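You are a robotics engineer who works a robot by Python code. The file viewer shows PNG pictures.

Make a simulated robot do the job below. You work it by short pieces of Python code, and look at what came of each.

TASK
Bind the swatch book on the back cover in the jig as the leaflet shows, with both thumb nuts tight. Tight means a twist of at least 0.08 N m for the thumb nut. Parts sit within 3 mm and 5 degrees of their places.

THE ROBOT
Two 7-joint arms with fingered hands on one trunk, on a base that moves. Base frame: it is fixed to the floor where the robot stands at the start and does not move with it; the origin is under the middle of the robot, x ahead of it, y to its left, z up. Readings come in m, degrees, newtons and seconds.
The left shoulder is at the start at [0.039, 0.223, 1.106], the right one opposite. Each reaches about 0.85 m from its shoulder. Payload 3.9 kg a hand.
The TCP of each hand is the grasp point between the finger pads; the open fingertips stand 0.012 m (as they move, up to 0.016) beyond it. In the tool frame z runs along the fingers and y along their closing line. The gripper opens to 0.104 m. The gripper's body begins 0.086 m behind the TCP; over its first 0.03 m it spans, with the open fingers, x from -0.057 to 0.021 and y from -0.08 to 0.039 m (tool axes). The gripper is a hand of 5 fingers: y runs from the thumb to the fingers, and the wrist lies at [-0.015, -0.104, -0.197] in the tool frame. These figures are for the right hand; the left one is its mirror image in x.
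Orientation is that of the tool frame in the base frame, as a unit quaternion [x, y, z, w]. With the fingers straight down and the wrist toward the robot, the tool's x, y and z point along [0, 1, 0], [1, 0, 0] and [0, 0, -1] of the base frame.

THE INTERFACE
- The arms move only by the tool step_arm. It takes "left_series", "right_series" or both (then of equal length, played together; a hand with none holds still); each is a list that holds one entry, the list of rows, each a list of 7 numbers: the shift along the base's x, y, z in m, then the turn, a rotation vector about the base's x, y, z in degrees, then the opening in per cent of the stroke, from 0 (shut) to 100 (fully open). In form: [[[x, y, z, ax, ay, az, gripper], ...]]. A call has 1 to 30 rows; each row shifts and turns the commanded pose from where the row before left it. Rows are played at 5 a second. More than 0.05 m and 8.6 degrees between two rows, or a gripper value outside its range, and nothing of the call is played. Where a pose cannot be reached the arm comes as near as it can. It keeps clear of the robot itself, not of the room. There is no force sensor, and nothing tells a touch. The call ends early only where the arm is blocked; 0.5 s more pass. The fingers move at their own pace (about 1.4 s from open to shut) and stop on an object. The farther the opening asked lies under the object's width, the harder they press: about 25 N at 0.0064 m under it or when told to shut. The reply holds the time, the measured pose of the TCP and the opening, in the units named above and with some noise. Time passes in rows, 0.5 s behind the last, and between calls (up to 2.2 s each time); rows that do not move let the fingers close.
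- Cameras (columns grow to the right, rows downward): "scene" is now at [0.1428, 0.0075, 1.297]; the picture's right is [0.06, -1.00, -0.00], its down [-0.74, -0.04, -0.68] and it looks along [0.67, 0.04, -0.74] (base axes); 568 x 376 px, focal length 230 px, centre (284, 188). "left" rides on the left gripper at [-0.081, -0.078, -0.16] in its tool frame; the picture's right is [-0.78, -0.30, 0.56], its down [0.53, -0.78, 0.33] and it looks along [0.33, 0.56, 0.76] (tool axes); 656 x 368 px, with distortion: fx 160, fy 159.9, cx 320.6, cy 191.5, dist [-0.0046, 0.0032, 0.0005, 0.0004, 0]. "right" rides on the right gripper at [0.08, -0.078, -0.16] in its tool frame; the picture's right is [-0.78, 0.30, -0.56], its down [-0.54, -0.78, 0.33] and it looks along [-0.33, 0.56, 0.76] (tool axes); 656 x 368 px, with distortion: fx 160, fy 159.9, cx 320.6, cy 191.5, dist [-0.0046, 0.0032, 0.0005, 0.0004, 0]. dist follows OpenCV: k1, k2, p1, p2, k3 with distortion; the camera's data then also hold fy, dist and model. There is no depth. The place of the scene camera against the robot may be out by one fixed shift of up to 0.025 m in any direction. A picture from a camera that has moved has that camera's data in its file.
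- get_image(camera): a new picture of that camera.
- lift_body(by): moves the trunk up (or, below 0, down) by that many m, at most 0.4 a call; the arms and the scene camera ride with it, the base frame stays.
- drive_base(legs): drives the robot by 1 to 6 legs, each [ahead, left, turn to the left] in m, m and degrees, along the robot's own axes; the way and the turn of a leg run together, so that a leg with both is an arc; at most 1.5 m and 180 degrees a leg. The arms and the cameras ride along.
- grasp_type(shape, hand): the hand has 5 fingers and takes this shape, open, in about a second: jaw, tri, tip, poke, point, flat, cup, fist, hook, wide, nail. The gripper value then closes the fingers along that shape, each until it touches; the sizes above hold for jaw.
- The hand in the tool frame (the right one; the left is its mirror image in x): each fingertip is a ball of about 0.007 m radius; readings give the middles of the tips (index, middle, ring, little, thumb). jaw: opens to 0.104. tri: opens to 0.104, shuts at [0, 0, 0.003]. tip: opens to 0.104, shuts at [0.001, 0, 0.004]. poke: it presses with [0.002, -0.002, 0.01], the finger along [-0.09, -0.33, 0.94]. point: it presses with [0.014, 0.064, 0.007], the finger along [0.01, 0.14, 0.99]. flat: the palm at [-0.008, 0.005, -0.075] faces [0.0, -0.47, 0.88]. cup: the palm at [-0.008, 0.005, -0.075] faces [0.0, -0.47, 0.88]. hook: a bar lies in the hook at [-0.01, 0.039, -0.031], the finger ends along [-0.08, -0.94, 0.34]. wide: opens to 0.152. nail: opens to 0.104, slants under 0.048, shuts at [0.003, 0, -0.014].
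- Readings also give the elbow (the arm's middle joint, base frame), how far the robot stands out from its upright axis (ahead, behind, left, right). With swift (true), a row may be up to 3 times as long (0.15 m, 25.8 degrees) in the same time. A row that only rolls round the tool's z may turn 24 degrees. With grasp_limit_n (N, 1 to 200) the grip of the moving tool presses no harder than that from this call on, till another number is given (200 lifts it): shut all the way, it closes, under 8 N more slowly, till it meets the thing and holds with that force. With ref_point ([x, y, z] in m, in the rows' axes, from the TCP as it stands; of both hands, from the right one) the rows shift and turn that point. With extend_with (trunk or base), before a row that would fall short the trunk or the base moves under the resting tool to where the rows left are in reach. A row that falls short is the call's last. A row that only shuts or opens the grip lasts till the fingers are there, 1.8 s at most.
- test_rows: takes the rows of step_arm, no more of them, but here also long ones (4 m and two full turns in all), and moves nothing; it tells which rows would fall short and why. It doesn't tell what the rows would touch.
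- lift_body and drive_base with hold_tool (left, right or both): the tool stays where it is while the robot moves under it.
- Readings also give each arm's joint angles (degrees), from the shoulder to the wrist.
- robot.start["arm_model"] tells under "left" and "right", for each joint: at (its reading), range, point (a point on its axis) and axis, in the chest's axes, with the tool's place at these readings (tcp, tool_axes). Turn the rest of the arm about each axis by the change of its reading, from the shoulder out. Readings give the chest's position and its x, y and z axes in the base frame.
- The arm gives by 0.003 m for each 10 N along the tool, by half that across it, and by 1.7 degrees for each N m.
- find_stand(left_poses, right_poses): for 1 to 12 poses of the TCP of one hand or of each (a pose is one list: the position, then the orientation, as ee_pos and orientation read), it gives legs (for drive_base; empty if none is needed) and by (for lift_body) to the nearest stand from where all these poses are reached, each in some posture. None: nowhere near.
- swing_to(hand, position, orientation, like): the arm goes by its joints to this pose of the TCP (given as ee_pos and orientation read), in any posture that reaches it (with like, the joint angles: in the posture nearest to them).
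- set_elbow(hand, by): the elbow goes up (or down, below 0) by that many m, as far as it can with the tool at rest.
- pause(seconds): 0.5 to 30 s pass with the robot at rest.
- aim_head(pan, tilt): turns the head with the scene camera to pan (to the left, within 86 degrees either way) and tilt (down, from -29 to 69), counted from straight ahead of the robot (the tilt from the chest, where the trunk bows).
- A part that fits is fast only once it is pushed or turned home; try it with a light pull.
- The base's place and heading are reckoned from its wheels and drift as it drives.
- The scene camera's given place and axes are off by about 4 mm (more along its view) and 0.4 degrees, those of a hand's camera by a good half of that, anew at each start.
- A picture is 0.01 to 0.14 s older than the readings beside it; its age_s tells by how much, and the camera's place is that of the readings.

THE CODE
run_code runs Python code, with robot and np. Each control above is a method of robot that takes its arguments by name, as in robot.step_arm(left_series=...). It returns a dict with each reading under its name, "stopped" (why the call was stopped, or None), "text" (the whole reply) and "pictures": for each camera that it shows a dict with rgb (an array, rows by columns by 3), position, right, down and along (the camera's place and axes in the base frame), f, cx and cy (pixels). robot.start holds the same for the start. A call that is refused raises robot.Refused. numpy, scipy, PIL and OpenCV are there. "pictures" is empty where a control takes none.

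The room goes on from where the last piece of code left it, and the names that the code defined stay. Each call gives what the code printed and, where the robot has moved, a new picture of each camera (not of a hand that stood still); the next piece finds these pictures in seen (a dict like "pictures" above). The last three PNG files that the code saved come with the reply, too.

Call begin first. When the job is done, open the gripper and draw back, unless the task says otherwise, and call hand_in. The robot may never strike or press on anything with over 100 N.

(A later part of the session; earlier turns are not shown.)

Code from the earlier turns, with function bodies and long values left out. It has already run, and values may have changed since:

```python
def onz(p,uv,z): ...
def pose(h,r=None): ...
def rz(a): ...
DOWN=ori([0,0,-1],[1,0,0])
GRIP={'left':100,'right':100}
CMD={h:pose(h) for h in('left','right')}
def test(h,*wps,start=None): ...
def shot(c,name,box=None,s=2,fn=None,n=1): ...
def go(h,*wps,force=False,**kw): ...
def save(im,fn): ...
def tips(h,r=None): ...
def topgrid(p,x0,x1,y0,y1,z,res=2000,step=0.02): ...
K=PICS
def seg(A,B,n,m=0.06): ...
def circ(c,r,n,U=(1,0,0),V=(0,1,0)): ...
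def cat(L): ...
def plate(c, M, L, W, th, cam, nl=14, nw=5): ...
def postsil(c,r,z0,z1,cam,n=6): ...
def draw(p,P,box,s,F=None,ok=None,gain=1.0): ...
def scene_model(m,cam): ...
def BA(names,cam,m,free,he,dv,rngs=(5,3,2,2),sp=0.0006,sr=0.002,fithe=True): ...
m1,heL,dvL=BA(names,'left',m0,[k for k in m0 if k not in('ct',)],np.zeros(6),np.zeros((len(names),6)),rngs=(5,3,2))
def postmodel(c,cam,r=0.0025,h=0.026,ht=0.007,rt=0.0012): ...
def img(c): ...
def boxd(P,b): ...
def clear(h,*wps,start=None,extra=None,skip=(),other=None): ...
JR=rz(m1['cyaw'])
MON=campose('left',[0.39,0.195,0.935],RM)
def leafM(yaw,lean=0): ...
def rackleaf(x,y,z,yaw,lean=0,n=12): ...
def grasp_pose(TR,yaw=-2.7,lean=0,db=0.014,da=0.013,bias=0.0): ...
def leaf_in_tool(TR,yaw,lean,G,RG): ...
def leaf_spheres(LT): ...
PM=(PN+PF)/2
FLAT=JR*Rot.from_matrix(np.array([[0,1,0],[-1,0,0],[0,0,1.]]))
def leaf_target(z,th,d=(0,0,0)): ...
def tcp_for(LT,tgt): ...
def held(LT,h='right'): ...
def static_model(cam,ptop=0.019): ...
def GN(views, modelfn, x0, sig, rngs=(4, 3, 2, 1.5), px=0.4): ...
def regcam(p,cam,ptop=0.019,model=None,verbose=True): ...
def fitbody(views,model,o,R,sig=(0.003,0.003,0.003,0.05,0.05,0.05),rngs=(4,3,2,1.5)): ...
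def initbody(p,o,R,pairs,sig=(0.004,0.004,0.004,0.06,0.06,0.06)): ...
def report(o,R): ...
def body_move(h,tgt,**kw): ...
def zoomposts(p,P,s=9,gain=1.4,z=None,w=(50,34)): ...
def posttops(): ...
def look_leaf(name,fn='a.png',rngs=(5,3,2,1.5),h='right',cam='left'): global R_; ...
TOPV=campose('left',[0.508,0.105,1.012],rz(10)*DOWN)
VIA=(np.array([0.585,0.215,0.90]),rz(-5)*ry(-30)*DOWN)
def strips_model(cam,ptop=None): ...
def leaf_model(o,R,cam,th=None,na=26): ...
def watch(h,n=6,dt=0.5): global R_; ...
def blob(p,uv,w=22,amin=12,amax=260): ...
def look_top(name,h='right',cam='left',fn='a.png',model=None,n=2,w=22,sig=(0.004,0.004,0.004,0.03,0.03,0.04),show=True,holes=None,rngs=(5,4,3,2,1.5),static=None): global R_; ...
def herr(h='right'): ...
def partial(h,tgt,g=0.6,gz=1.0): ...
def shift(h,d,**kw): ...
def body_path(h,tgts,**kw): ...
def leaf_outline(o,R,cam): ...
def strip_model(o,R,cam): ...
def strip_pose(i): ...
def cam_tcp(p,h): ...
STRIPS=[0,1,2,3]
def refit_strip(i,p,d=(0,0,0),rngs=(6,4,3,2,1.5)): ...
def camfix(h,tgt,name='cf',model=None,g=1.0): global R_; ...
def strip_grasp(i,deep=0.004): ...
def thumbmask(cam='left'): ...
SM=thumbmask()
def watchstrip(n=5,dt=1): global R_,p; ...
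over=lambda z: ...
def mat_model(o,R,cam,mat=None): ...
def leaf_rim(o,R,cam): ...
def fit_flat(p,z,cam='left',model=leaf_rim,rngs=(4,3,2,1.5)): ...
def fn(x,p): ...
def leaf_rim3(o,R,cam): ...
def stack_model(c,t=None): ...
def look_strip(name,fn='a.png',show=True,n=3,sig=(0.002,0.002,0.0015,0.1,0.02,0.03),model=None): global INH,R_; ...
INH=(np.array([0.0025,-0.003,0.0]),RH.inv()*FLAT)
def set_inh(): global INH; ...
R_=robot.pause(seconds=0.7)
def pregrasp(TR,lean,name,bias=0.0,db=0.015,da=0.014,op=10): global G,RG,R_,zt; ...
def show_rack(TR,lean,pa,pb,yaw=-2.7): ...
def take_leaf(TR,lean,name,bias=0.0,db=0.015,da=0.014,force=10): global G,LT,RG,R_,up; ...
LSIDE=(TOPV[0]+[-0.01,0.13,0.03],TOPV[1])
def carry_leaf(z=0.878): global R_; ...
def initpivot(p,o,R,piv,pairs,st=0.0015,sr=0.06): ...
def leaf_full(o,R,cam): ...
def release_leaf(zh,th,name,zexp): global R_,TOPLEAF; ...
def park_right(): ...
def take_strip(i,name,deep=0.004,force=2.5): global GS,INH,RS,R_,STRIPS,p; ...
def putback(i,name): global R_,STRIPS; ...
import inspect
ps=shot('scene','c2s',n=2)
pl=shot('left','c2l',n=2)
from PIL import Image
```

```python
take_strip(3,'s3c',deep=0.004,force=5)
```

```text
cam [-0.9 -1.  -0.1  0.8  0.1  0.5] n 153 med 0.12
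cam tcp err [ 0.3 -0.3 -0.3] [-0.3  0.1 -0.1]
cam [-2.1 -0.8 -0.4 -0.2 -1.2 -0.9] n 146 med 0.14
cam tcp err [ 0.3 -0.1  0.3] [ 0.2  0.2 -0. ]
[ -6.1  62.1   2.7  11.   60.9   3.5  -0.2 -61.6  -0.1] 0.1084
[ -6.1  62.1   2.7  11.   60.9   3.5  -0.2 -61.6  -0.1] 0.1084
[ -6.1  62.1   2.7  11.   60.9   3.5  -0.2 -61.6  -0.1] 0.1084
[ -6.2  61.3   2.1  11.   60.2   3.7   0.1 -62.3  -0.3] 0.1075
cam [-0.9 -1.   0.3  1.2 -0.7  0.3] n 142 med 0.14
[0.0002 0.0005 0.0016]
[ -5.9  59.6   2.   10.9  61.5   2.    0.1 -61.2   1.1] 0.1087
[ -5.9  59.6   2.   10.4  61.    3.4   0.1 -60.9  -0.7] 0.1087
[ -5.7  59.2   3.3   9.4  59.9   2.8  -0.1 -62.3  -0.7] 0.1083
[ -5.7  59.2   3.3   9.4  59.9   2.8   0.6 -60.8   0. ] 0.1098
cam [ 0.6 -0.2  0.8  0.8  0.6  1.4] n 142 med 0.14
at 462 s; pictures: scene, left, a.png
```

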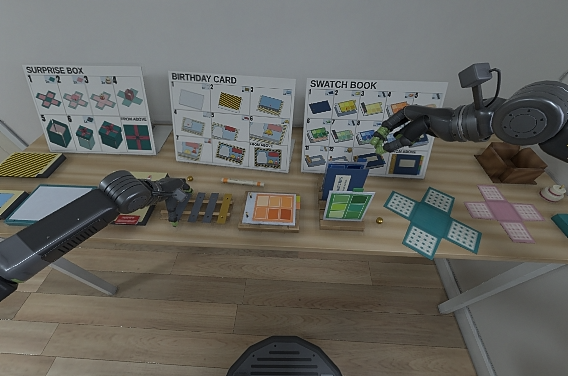

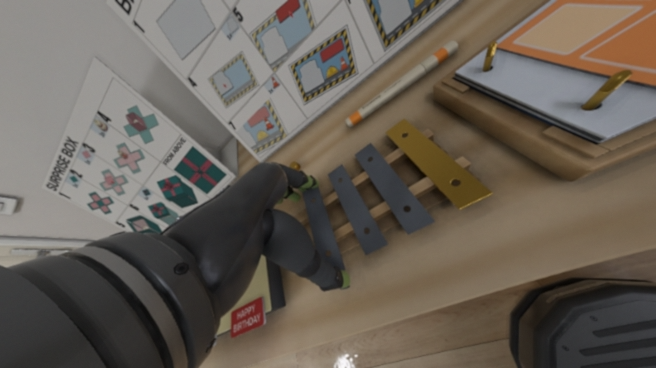

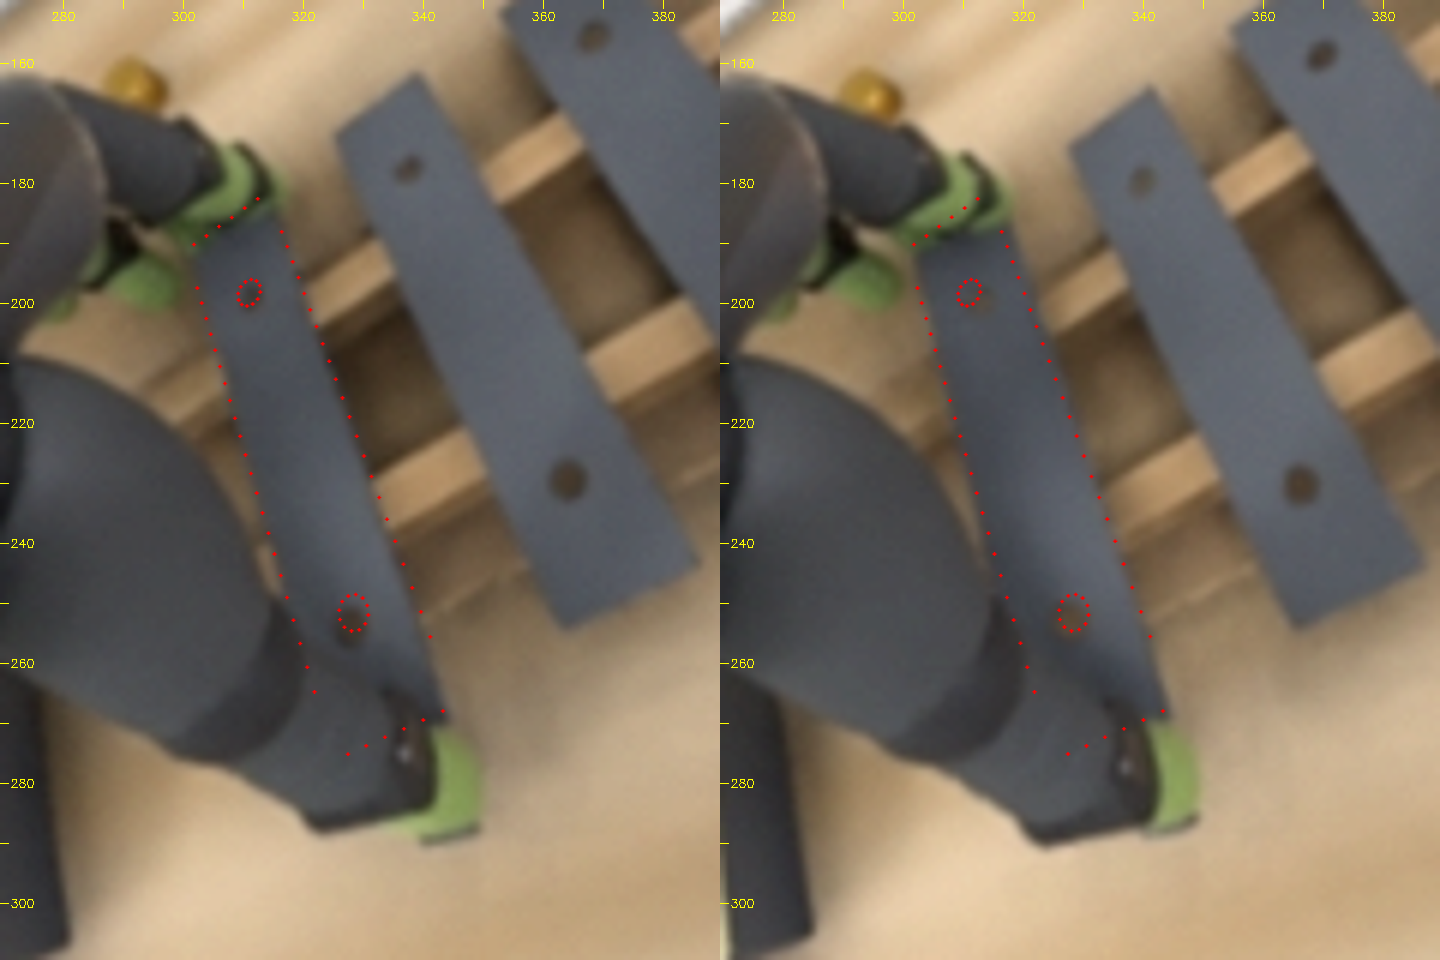

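```python
go('left',(None,None,70.5),grasp_limit_n=2.5,quiet=True); watch('left',3)
p=regcam(shot('left','s3cc',n=3),'left',model=strips_model); a,B=cam_tcp(p,'left')
o,R=fitbody([(p,SM)],strip_model,a+B.apply(INH[0]),B*INH[1],sig=(0.002,0.002,0.003,0.08,0.05,0.03),rngs=(4,3,2,1.5))
print(o,(R*FLAT.inv()).as_rotvec(degrees=True),[ (o+R.apply([0,k*0.055,0])) for k in(-1,1)], a)
print(tips('left'))
save(np.hstack([draw(p,strip_model(o,R,p['position'])[0],(270,150,390,310),6,gain=1.7),draw(p,np.zeros((1,3)),(270,150,390,310),6,gain=1.7)]),'a.png')
```

```text
[ -6.1  59.7   2.5  10.   60.    3.6  -0.4 -62.3   0.4] 0.1094
[ -6.1  59.7   2.5  10.   60.    3.6  -0.4 -62.3   0.4] 0.1093
[ -6.1  59.7   2.5  10.   60.    3.6  -0.4 -62.3   0.4] 0.1094
cam [ 0.6 -0.3  0.8  0.2  0.3  1.2] n 144 med 0.12
body n 62 med 0.19 sd mm [0.57 0.66 1.34] deg [2.2  0.96 0.42]
[0.5156 0.297  0.8241] [14.0167  3.6011 -1.5101] [array([0.4608, 0.3006, 0.8283]), array([0.5703, 0.2935, 0.8198])] [0.5174 0.2946 0.8228]
[[0.5748 0.2849 0.8197]
 [0.5762 0.301  0.8186]
 [0.5734 0.3191 0.8223]
 [0.5737 0.3339 0.841 ]
 [0.4534 0.2985 0.8212]]
at 464 s; pictures: scene, a.png
```

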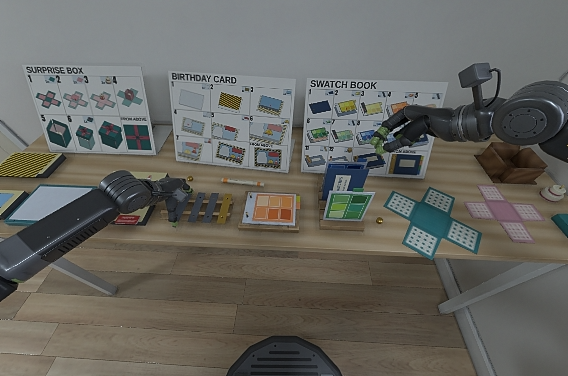

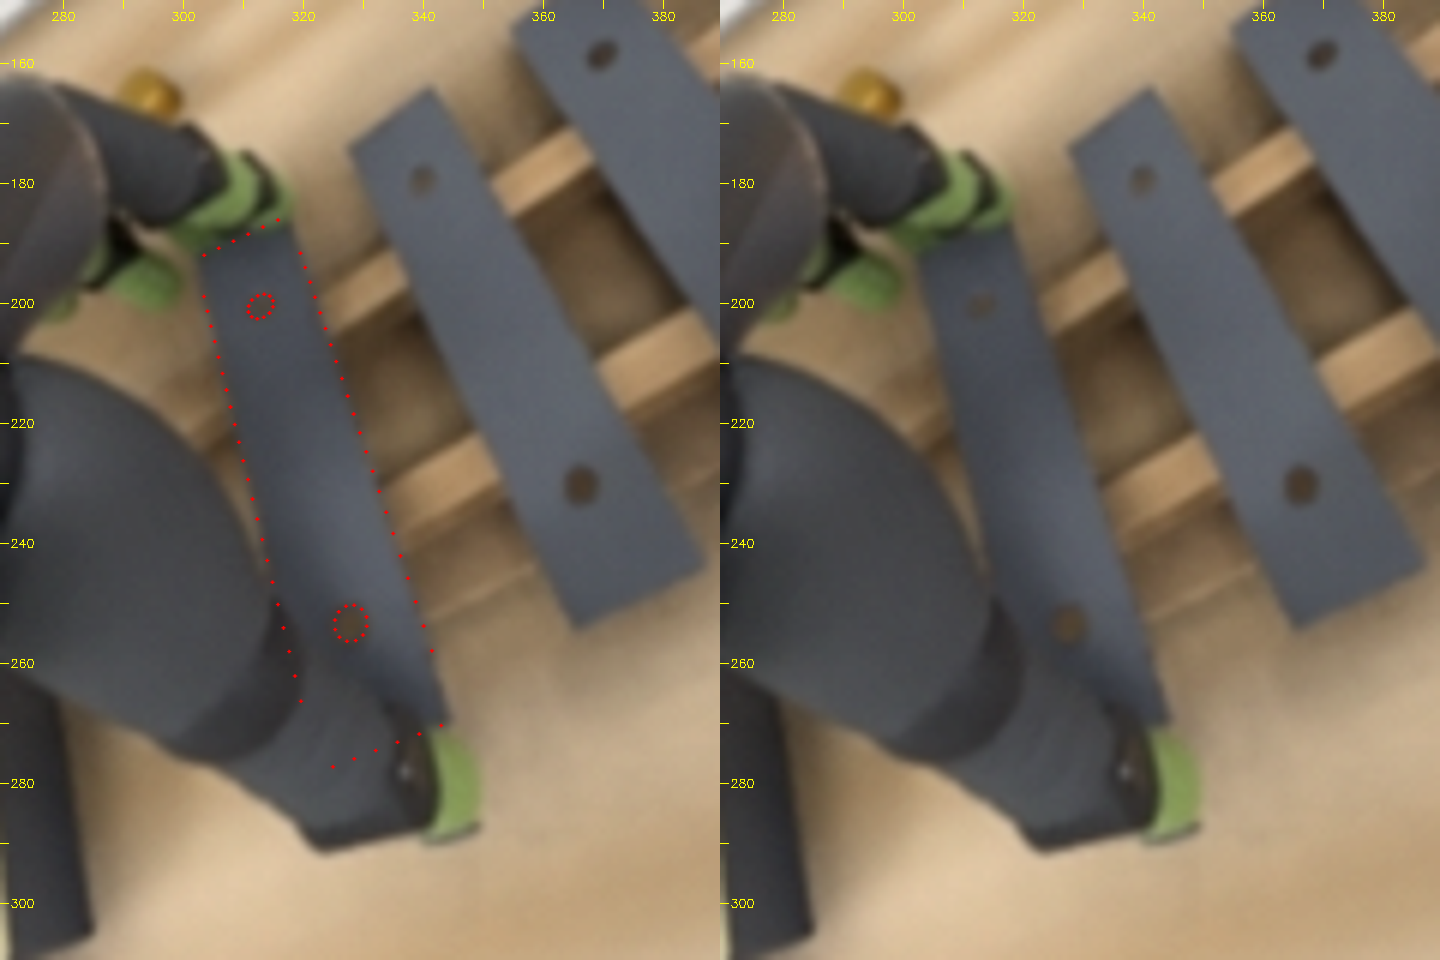

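```python
putback(3,'s3d')
print(STRIPS, {k:round(float(v),4) for k,v in m1.items()})
```

```text
cam [-0.5 -0.7  1.1  0.5 -0.3  0.4] n 141 med 0.11
body n 79 med 0.21 sd mm [0.11 0.09 0.1 ] deg [0.06 0.06 0.17]
3 [0.5146 0.2978 0.8184] -4.874620655304604
[0, 1, 2, 3] {'cx': 0.5072, 'cy': 0.0279, 'cz': 0.8232, 'cyaw': -2.7399, 'cL': 0.11, 'cW': 0.1503, 'hs': 0.07, 'pm': 0.012, 'pr': 0.0023, 'sz': 0.8184, 'sL': 0.1096, 'sW': 0.024, 'hr': 0.003, 'st': 0.0002, 's0x': 0.5137, 's0y': 0.1669, 's0a': -2.66, 's1x': 0.5157, 's1y': 0.2096, 's1a': -2.6859, 's2x': 0.5178, 's2y': 0.2525, 's2a': -2.7131, 's3x': 0.5146, 's3y': 0.2978, 's3a': -4.8746, 's4x': 0.5317, 's4y': 0.3377, 's4a': -3.7397, 'ct': 0.002, 'bz': -0.0005}
at 469 s; pictures: scene, left, a.png
```

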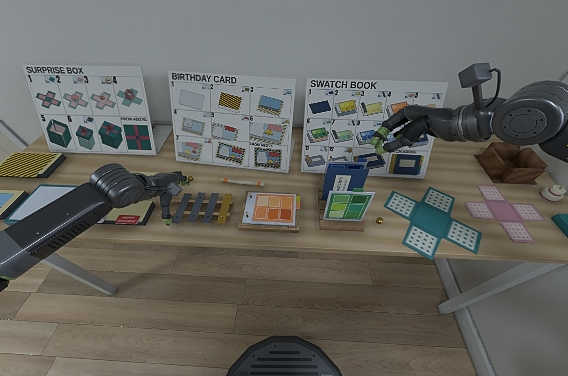

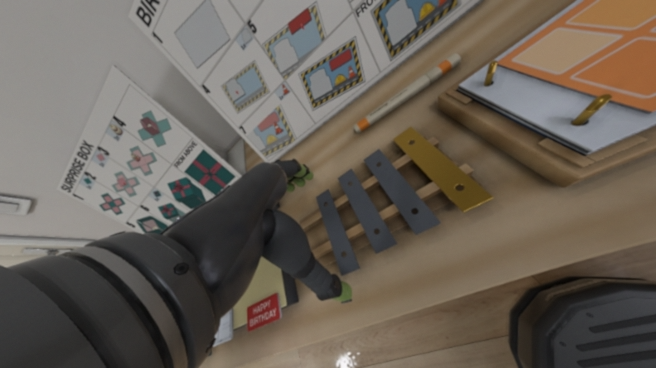

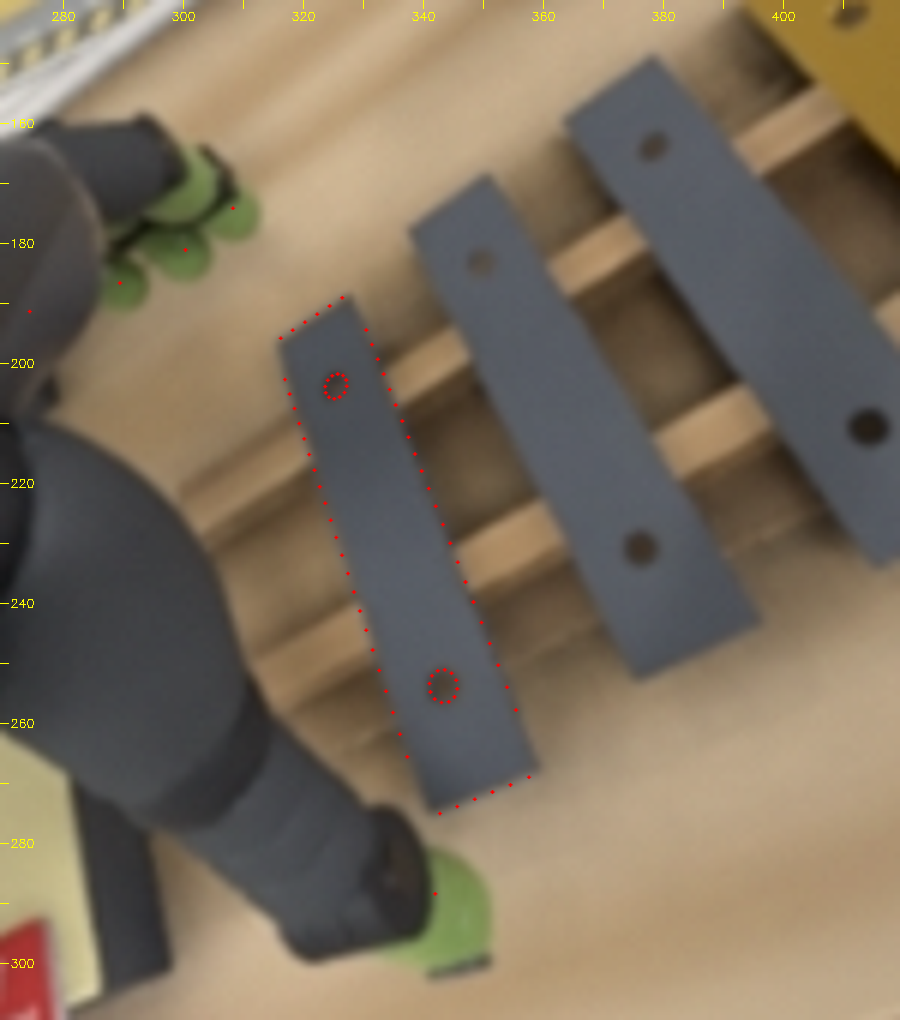

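```python
go('left',((0.515,0.30,0.90),None,50),step=0.03,quiet=True)
RX=rz(-90)*DOWN
print(RX.as_matrix().round(2))
print(test('left',((0.515,0.30,0.90),rz(-4.9)*RX)) if 'test' in globals() else '')
R_=robot.grasp_type(shape='nail',hand='left'); GRIP['left']=100
print(R_['left_fingertips'],R_['left_opening'], R_['left_joint angles'])
for g in (46,40,33,27,23,18,10,0):
    go('left',(None,None,g),quiet=True,grasp_limit_n=5); R_=robot.pause(seconds=0.5)
    print(g,R_['left_opening'],(np.array(R_['left_fingertips'])*1000).round(1).tolist())
```

```text
[[ 1.  0.  0.]
 [ 0. -1.  0.]
 [ 0.  0. -1.]]
every row is in reach
left fingertips at the last pose, as now bent (base frame): [[0.474, 0.298, 0.895], [0.491, 0.302, 0.895], [0.507, 0.308, 0.899], [0.519, 0.316, 0.912], [0.45, 0.39, 0.895]]
{'stopped': None, 'text': 'every row is in reach\nleft fingertips at the last pose, as now bent (base frame): [[0.474, 0.298, 0.895], [0.491, 0.302, 0.895], [0.507, 0.308, 0.899], [0.519, 0.316, 0.912], [0.45, 0.39, 0.895]]', 'every row is in reach': '', 'left fingertips at the last pose, as now bent (base frame)': [[0.474, 0.298, 0.895], [0.491, 0.302, 0.895], [0.507, 0.308, 0.899], [0.519, 0.316, 0.912], [0.45, 0.39, 0.895]], 'pictures': {}}
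[[0.0003, 0.057, 0.0021], [0.009, -0.0042, -0.0416], [0.0258, -0.0073, -0.0521], [0.0372, -0.0093, -0.0587], [-0.0005, -0.0605, 0.0014]] 0.0926 [46.0, 59.8, -48.2, 105.4, 48.5, -64.8, 36.6]
46 0.0473 [[-0.9, 32.0, -13.8], [9.0, -4.2, -46.5], [24.3, -7.0, -55.7], [35.3, -7.3, -62.2], [-0.8, -31.7, -13.4]]
40 0.042 [[-1.2, 27.1, -14.4], [9.0, -4.2, -46.5], [24.3, -7.0, -55.7], [35.9, -8.0, -60.4], [-1.5, -29.2, -14.5]]
33 0.0338 [[-1.4, 23.8, -12.6], [9.0, -4.2, -46.5], [24.3, -7.0, -55.7], [37.2, -8.0, -61.1], [-1.7, -25.6, -14.4]]
27 0.0278 [[-1.9, 21.0, -14.3], [9.6, -5.1, -47.5], [24.8, -6.8, -54.4], [36.8, -8.0, -61.6], [-2.2, -22.3, -15.4]]
23 0.0235 [[-3.3, 18.8, -14.4], [9.5, -3.6, -47.2], [25.0, -7.0, -55.6], [36.5, -7.8, -62.1], [-1.5, -19.7, -14.7]]
18 0.0185 [[-2.6, 16.9, -12.5], [9.5, -3.6, -47.2], [25.1, -6.8, -55.2], [37.1, -8.3, -62.8], [-2.1, -17.1, -15.2]]
10 0.0107 [[-2.8, 11.9, -13.2], [9.2, -3.2, -47.3], [25.1, -6.8, -55.2], [37.5, -8.2, -62.0], [-3.3, -14.0, -15.5]]
0 0.0001 [[-5.2, 3.2, -13.8], [8.8, -3.5, -53.1], [25.3, -6.7, -60.1], [36.2, -7.7, -66.7], [-3.2, -8.9, -15.1]]
at 484 s; pictures: scene, left
```

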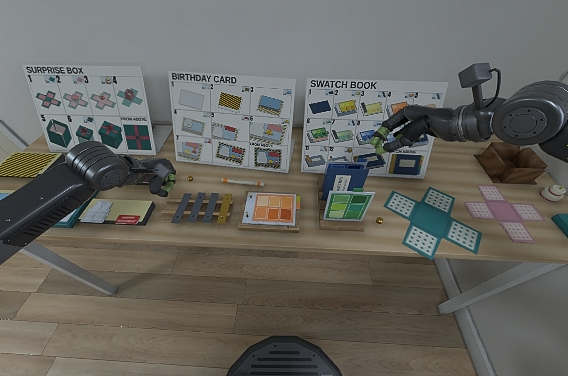

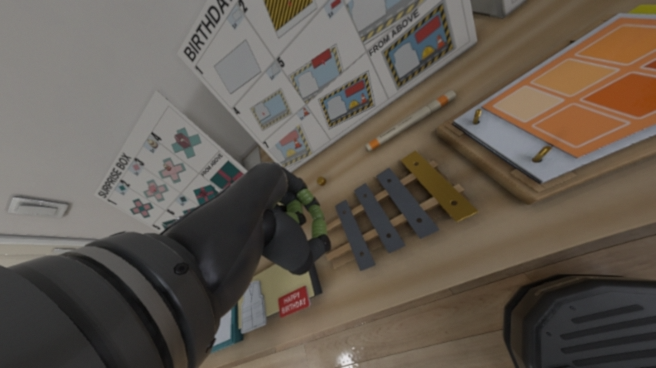

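```python
print(clear('left',((0.515,0.30,0.90),rz(-4.9)*RX)) if False else '')
go('left',((0.515,0.30,0.89),rz(-4.9)*RX,27),quiet=False); R_=robot.pause(seconds=0.5)
print(R_['left_joint angles'],R_['left_elbow'])
pn=shot('left','nail27',n=2); sn=shot('scene','nail27s',n=2); rn=shot('right','nail27r',n=2)
tn=tips('left')
go('left',((0.515,0.30,0.91),None,27),quiet=True)
R_=robot.grasp_type(shape='tri',hand='left'); GRIP['left']=100
for g in (33,28,23,18):
    go('left',(None,None,g),quiet=True,grasp_limit_n=5); R_=robot.pause(seconds=0.5)
    print(g,R_['left_opening'],(np.array(R_['left_fingertips'])*1000).round(1).tolist())
go('left',((0.515,0.30,0.89),None,27),quiet=True); R_=robot.pause(seconds=0.5)
pt=shot('left','tri27',n=2); st=shot('scene','tri27s',n=2); tt=tips('left')
save(np.hstack([draw(pn,tn,(240,140,380,290),5,gain=1.6),draw(pt,tt,(240,140,380,290),5,gain=1.6)]),'a.png')
save(np.hstack([draw(sn,tn,(120,120,240,230),6,gain=1.6),draw(st,tt,(120,120,240,230),6,gain=1.6)]),'b.png')
```

```text
left [0.5154 0.2997 0.8881] y [-0.087 -0.996  0.006] z [-0.001 -0.006 -1.   ] op 0.0284 nail [60.1, 45.0, -50.0, 62.1, 100.5, -90.6, -85.0]
   err mm [ 0.4 -0.3 -1.9] deg [-0.3  0.1 -0.1]
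[60.1, 45.0, -50.1, 62.1, 100.4, -90.6, -84.8] [0.1574, 0.3548, 1.0747]
33 0.0341 [[-8.7, 24.4, 4.3], [8.7, 23.8, 3.7], [24.8, -6.6, -55.3], [36.1, -8.1, -61.8], [0.2, -25.5, 3.3]]
28 0.0292 [[-9.0, 21.7, 3.4], [9.2, 21.4, 4.0], [24.8, -6.6, -55.3], [36.7, -8.0, -61.0], [0.8, -21.2, 3.7]]
23 0.0235 [[-8.9, 18.7, 4.0], [8.6, 18.9, 4.3], [24.8, -6.6, -55.3], [35.7, -8.0, -62.4], [0.2, -19.8, 3.5]]
18 0.0204 [[-8.9, 16.1, 4.0], [8.4, 15.9, 4.0], [24.6, -7.0, -54.7], [35.7, -8.0, -62.4], [-0.2, -17.7, 3.0]]
at 497 s; pictures: scene, left, a.png, b.png
```

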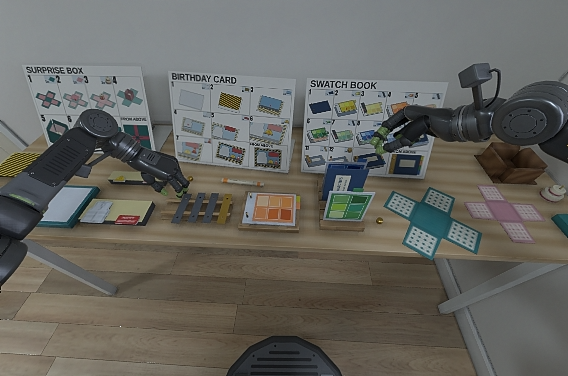

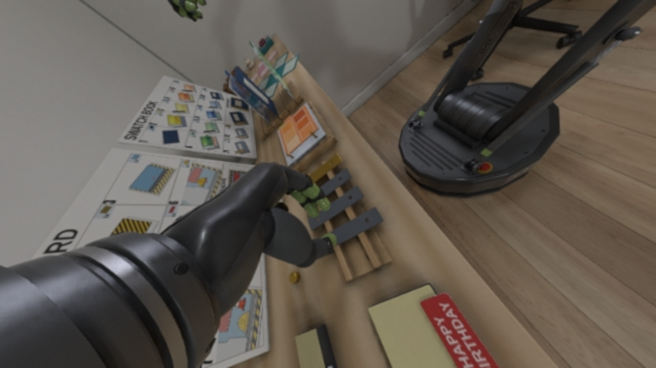

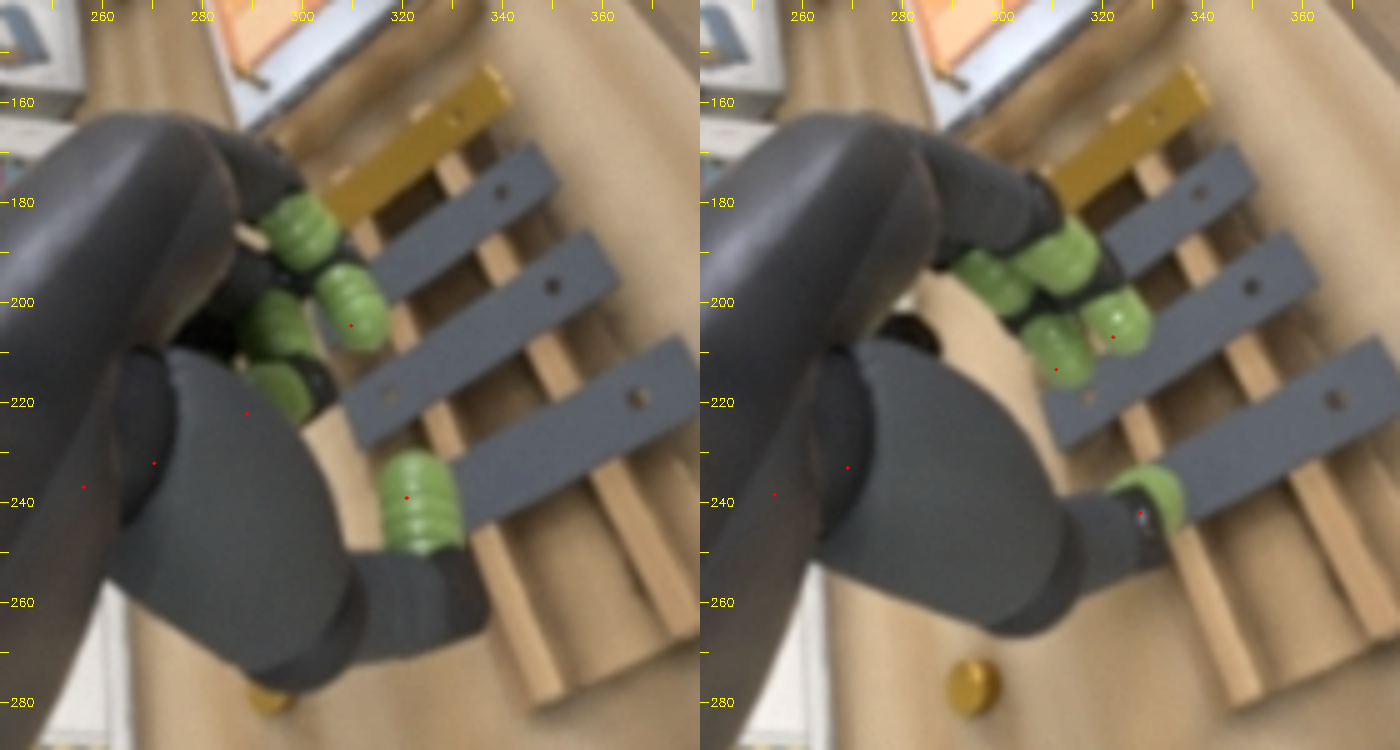

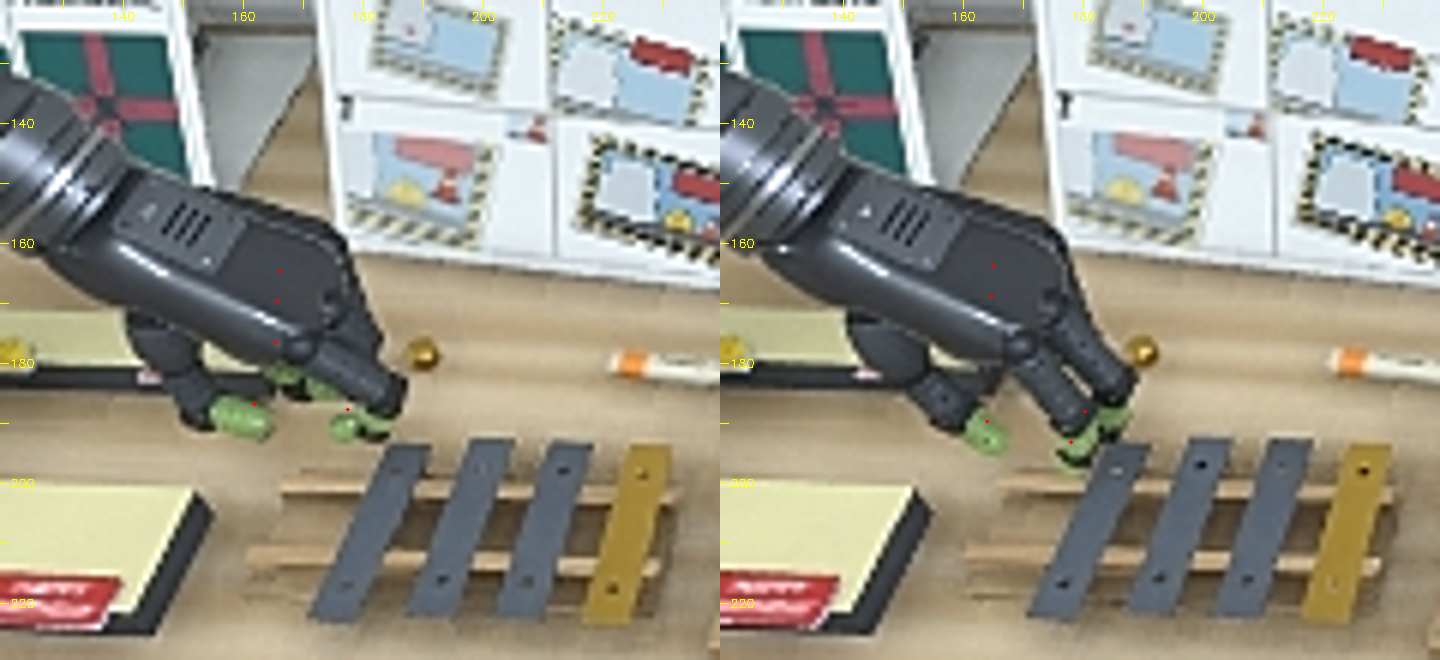

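```python
p=regcam(K['tri27'] if 'tri27' in K else pt,'left',model=strips_model)
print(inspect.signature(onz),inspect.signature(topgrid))
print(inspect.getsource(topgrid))
am=robot.start['arm_model']['left']; print([j['range'] for j in am['joints']] if 'joints' in am else am)
for z in (0.87,0.84):
    t=test('left',((PM[0],PM[1],z+0.03),JR*RX),((PM[0],PM[1],z),JR*RX)); 
t=test('left',((0.515,0.298,0.822),rz(-4.9)*RX))
```

```text
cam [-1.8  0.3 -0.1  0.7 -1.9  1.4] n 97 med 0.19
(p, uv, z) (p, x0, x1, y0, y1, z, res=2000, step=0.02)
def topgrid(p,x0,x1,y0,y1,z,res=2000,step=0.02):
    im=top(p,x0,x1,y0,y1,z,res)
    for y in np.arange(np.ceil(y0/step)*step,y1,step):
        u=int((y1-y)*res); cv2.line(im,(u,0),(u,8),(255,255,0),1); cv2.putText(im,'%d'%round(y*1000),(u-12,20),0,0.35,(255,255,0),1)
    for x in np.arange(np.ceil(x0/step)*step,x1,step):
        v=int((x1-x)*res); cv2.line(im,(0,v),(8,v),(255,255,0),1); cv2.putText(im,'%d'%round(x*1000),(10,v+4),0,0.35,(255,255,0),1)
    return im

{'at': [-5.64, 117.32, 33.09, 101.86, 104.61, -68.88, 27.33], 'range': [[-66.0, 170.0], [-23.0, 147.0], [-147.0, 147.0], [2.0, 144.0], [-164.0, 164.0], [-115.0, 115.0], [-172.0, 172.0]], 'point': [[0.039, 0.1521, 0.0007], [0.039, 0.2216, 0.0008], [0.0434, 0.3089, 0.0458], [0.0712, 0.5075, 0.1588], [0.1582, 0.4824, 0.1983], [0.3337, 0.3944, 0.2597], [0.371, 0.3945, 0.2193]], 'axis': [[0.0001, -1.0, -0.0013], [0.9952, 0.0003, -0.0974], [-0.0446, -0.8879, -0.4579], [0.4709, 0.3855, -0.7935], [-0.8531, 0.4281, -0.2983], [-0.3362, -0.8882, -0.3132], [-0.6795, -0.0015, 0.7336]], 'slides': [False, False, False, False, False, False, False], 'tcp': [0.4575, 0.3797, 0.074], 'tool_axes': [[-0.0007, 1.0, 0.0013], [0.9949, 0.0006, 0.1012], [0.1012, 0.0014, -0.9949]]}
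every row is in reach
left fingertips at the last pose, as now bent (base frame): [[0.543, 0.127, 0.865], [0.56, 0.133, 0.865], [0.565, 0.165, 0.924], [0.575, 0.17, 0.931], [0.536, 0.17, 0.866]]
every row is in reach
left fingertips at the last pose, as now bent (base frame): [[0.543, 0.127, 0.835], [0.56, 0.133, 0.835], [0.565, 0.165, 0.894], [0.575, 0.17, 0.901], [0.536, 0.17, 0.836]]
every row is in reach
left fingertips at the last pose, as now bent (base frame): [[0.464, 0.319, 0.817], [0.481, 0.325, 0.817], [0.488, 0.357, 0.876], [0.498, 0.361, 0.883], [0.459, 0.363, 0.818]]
at 497 s; pictures: scene
```

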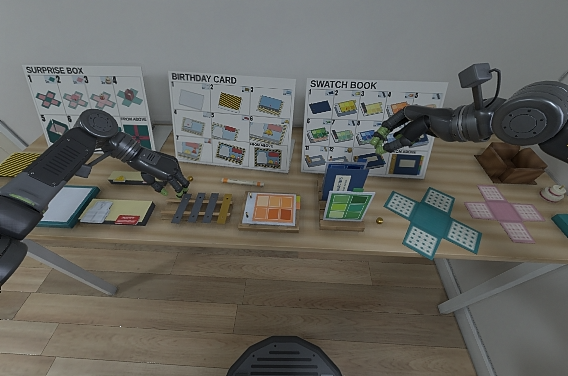

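```python
q=dict(K['s3d']); q=regcam(q,'left',model=strips_model); q['rgb']=np.clip(q['rgb']*1.5,0,255).astype(np.uint8)
save(topgrid(q,0.44,0.59,0.13,0.38,0.8164,res=5000,step=0.01),'a.png')
```

```text
cam [-0.5 -0.7  1.1  0.6 -0.1  0.9] n 158 med 0.12
at 497 s; pictures: a.png
```

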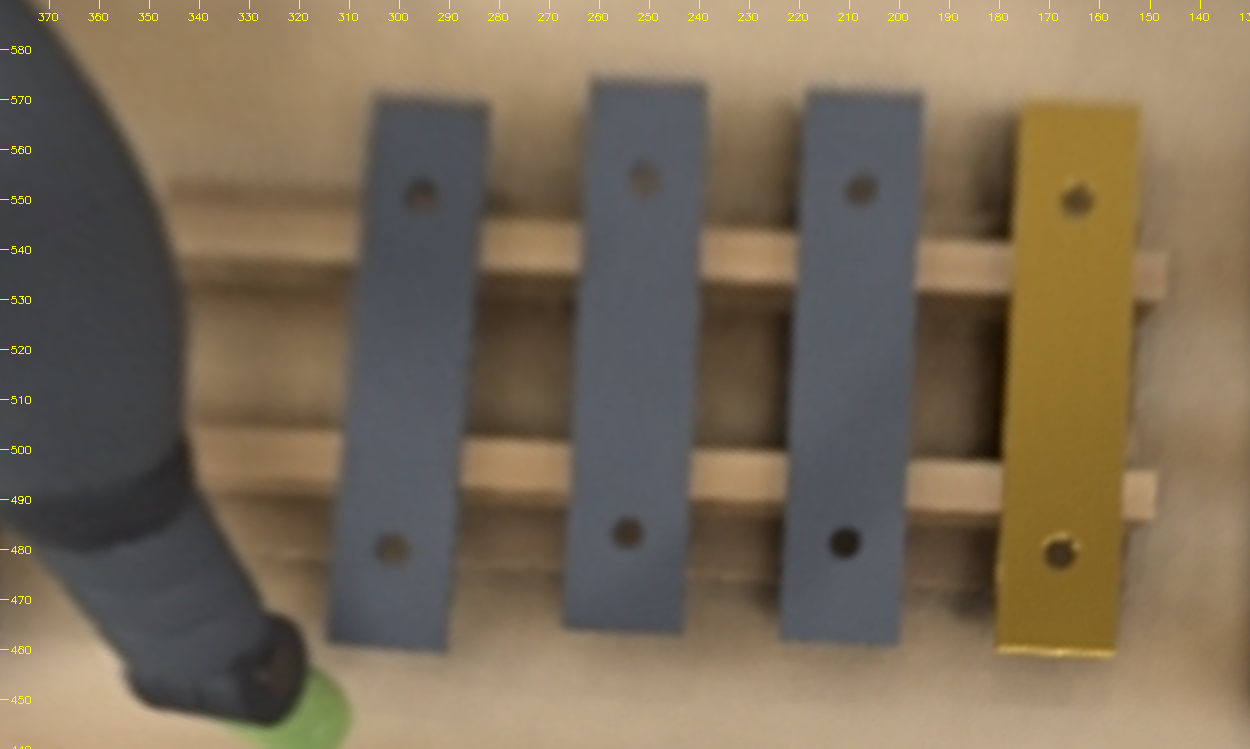

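```python
def xgrasp(i,dz=0.0,side=0.0):
    o,R=strip_pose(i); ya=m1[f's{i}a']; RG=rz(ya)*RX
    f=o+RG.apply([0,0.02,0]); xr=0.5193+(f[1]-0.275)*0.052-0.0005
    g=o+RG.apply([xr-f[0],side,0]); g[2]=m1['sz']-0.001+0.0037+dz
    return g,RG
GS,RS=xgrasp(3); print(GS)
go('left',(GS+[0,0,0.03],RS,28),step=0.02,quiet=True)
go('left',(GS+[0,0,0.014],RS),step=0.008,quiet=True)
q=camfix('left',(GS+[0,0,0.014],RS),g=0.8)
go('left',(GS+[0,0,0.014],RS),quiet=True)
q=camfix('left',(GS+[0,0,0.014],RS),g=0.6)
a,B=cam_tcp(q,'left'); T=a+B.apply(np.array(R_['left_fingertips']))
print(T[[0,1,4]])
save(draw(q,np.vstack([q['static'],T]),(260,130,420,290),6,gain=1.6),'a.png')
```

```text
[0.5206 0.2973 0.8211]
cam [-0.6  0.2  0.8  0.3 -0.2  1.7] n 93 med 0.17
cam tcp err [-1.8 -0.8  1.5] [-0.1  0.  -0. ]
cam [-1.   0.   0.2  1.  -0.8  1.5] n 94 med 0.2
cam tcp err [ 0.2 -0.3 -0.1] [-0.1  0.  -0.1]
[[0.5103 0.277  0.8307]
 [0.5278 0.2752 0.832 ]
 [0.5218 0.3189 0.8322]]
at 500 s; pictures: scene, left, a.png
```

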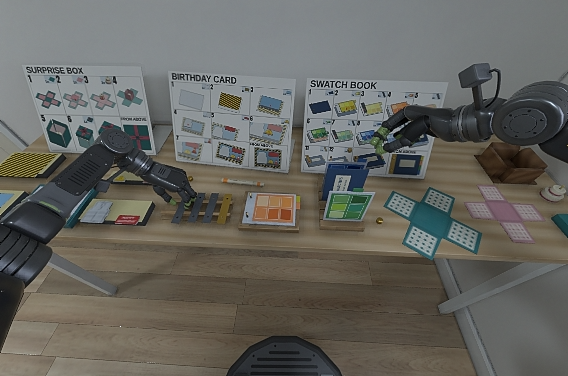

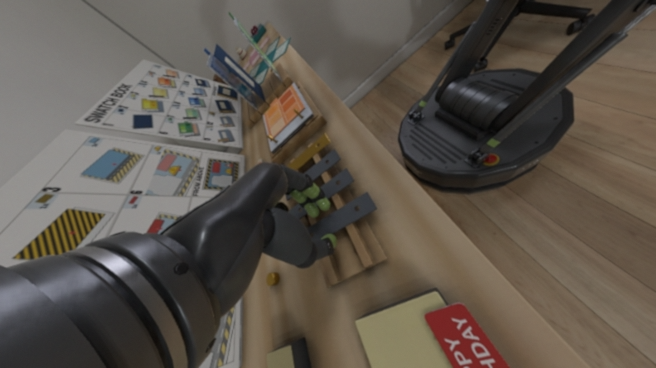

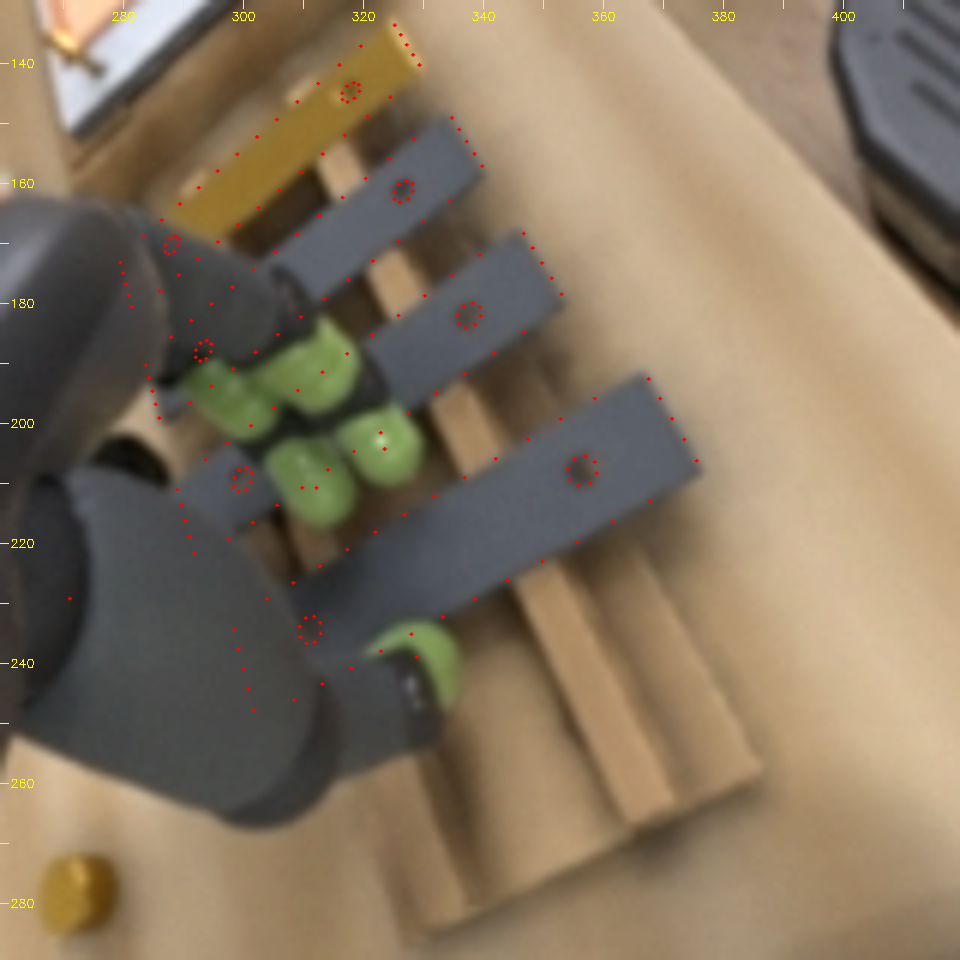

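```python
go('left',(GS,RS),step=0.003,quiet=True)
q=camfix('left',(GS,RS),g=0.6)
go('left',(GS,RS,24),(None,None,12),grasp_limit_n=5,quiet=True); watch('left',3)
STRIPS=[0,1,2]
def lookx(name):
    return regcam(shot('left',name,n=3),'left',model=strips_model)
p0=lookx('x3a'); print(cam_tcp(p0,'left')[0]-GS)
a,B=CMD['left']; go('left',(a+[0,0,0.008],B),step=0.002,quiet=True); watch('left',4)
p=lookx('x3b'); o,R=strip_pose(3)
a0,B0=cam_tcp(p0,'left'); INH=(B0.inv().apply(o-a0),B0.inv()*R); a,B=cam_tcp(p,'left')
save(np.hstack([draw(p0,strip_model(o,R,p0['position'])[0],(285,170,395,270),7,gain=1.7),draw(p,strip_model(a+B.apply(INH[0]),B*INH[1],p['position'])[0],(285,170,395,270),7,gain=1.7)]),'a.png')
```

```text
cam [-1.3  1.4  0.4 -0.5 -0.9  1.1] n 76 med 0.21
cam tcp err [ 0.7 -1.   0.2] [-0.2  0.   0.1]
[ -8.8  18.4   4.4   8.5  17.8   3.   -1.4 -17.6   2.3] 0.0234
[ -8.8  16.9   3.8   9.4  17.6   2.8  -0.4 -18.2   3.4] 0.022
[ -8.8  16.9   3.8   9.4  17.6   2.8  -0.4 -18.2   3.4] 0.022
cam [-0.4  1.1 -0.2  0.  -0.3  1.1] n 61 med 0.28
[0.0003 0.0012 0.001 ]
[ -8.8  16.9   3.8   8.   17.8   3.6   1.2 -18.2   3.6] 0.0225
[ -8.8  16.9   3.8   8.   17.8   3.6   1.2 -18.2   3.6] 0.0225
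[ -8.6  17.6   4.    8.   17.8   3.6   1.2 -18.2   3.6] 0.0219
[ -8.6  17.6   4.    8.   17.8   3.6  -0.5 -17.7   3.3] 0.0205
cam [-1.2  0.9 -0.3  0.3 -1.1  1.1] n 58 med 0.24
at 508 s; pictures: scene, left, a.png
```

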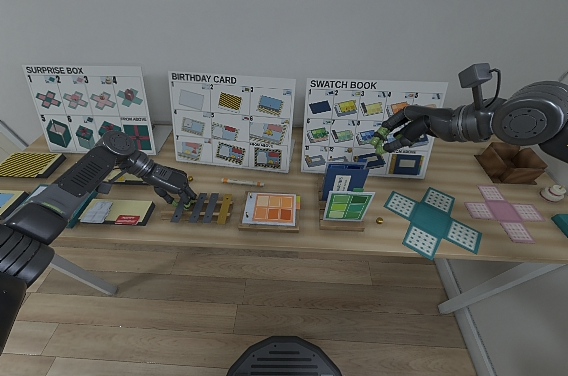

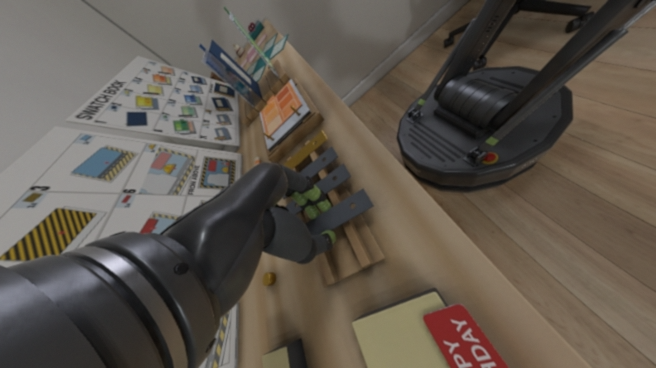

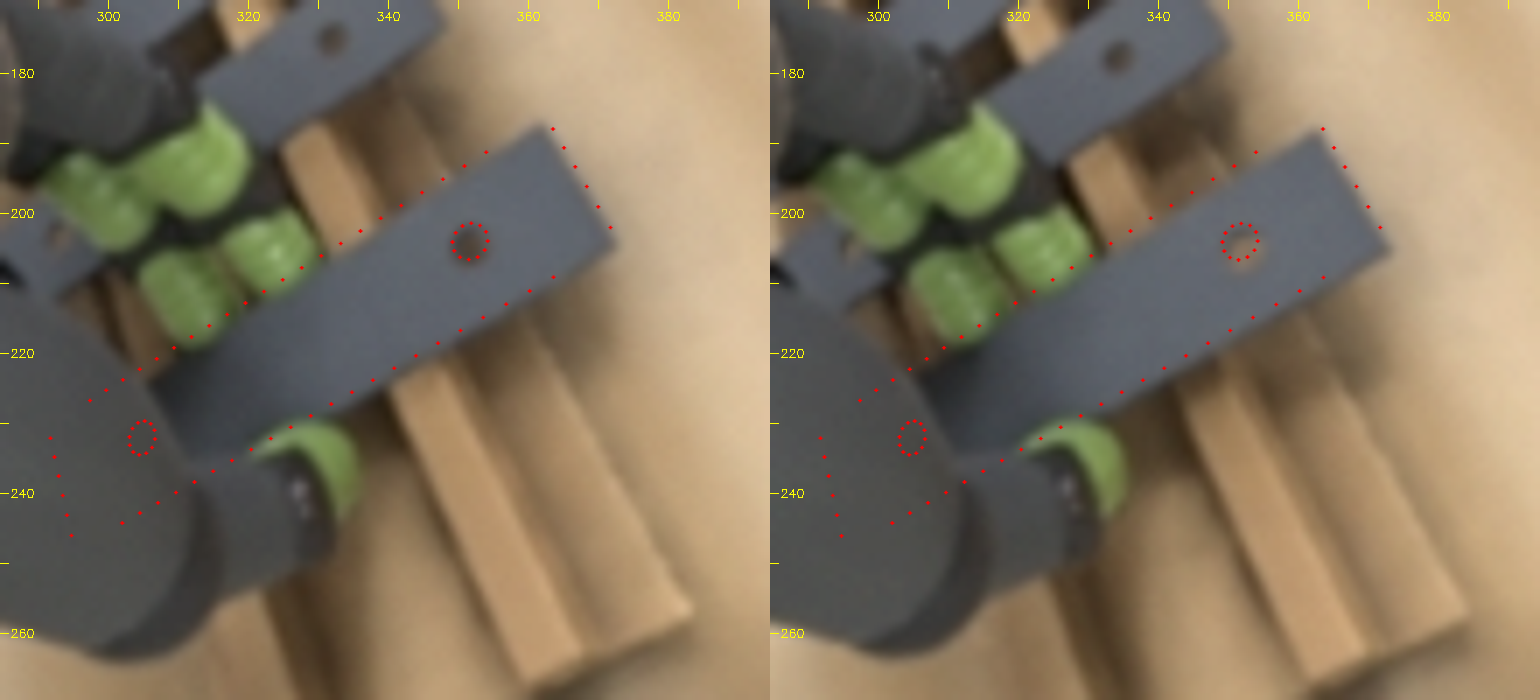

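```python
R_=robot.pause(seconds=3)
p2=lookx('x3c'); a,B=cam_tcp(p2,'left')
save(np.hstack([draw(p,strip_model(*( (lambda a,B:(a+B.apply(INH[0]),B*INH[1]))(*cam_tcp(p,'left'))),p['position'])[0],(285,170,395,270),7,gain=1.7),draw(p2,strip_model(a+B.apply(INH[0]),B*INH[1],p2['position'])[0],(285,170,395,270),7,gain=1.7)]),'a.png')
print(TOPV,MON,VIA,LSIDE)
```

```text
cam [-1.4  0.9 -0.   0.2 -1.2  1.4] n 57 med 0.25
(array([0.5699, 0.1981, 0.856 ]), Rotation.from_matrix(array([[-0.1736,  0.9848,  0.    ],
                            [ 0.9848,  0.1736,  0.    ],
                            [ 0.    ,  0.    , -1.    ]]))) (array([0.5819, 0.1942, 0.9347]), Rotation.from_matrix(array([[ 0.4256,  0.4013,  0.8111],
                            [ 0.874 , -0.4146, -0.2535],
                            [ 0.2346,  0.8167, -0.5272]]))) (array([0.585, 0.215, 0.9  ]), Rotation.from_matrix(array([[ 0.0872,  0.8627,  0.4981],
                            [ 0.9962, -0.0755, -0.0436],
                            [ 0.    ,  0.5   , -0.866 ]]))) (array([0.5599, 0.3281, 0.886 ]), Rotation.from_matrix(array([[-0.1736,  0.9848,  0.    ],
                            [ 0.9848,  0.1736,  0.    ],
                            [ 0.    ,  0.    , -1.    ]])))
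at 511 s; pictures: scene, a.png
```

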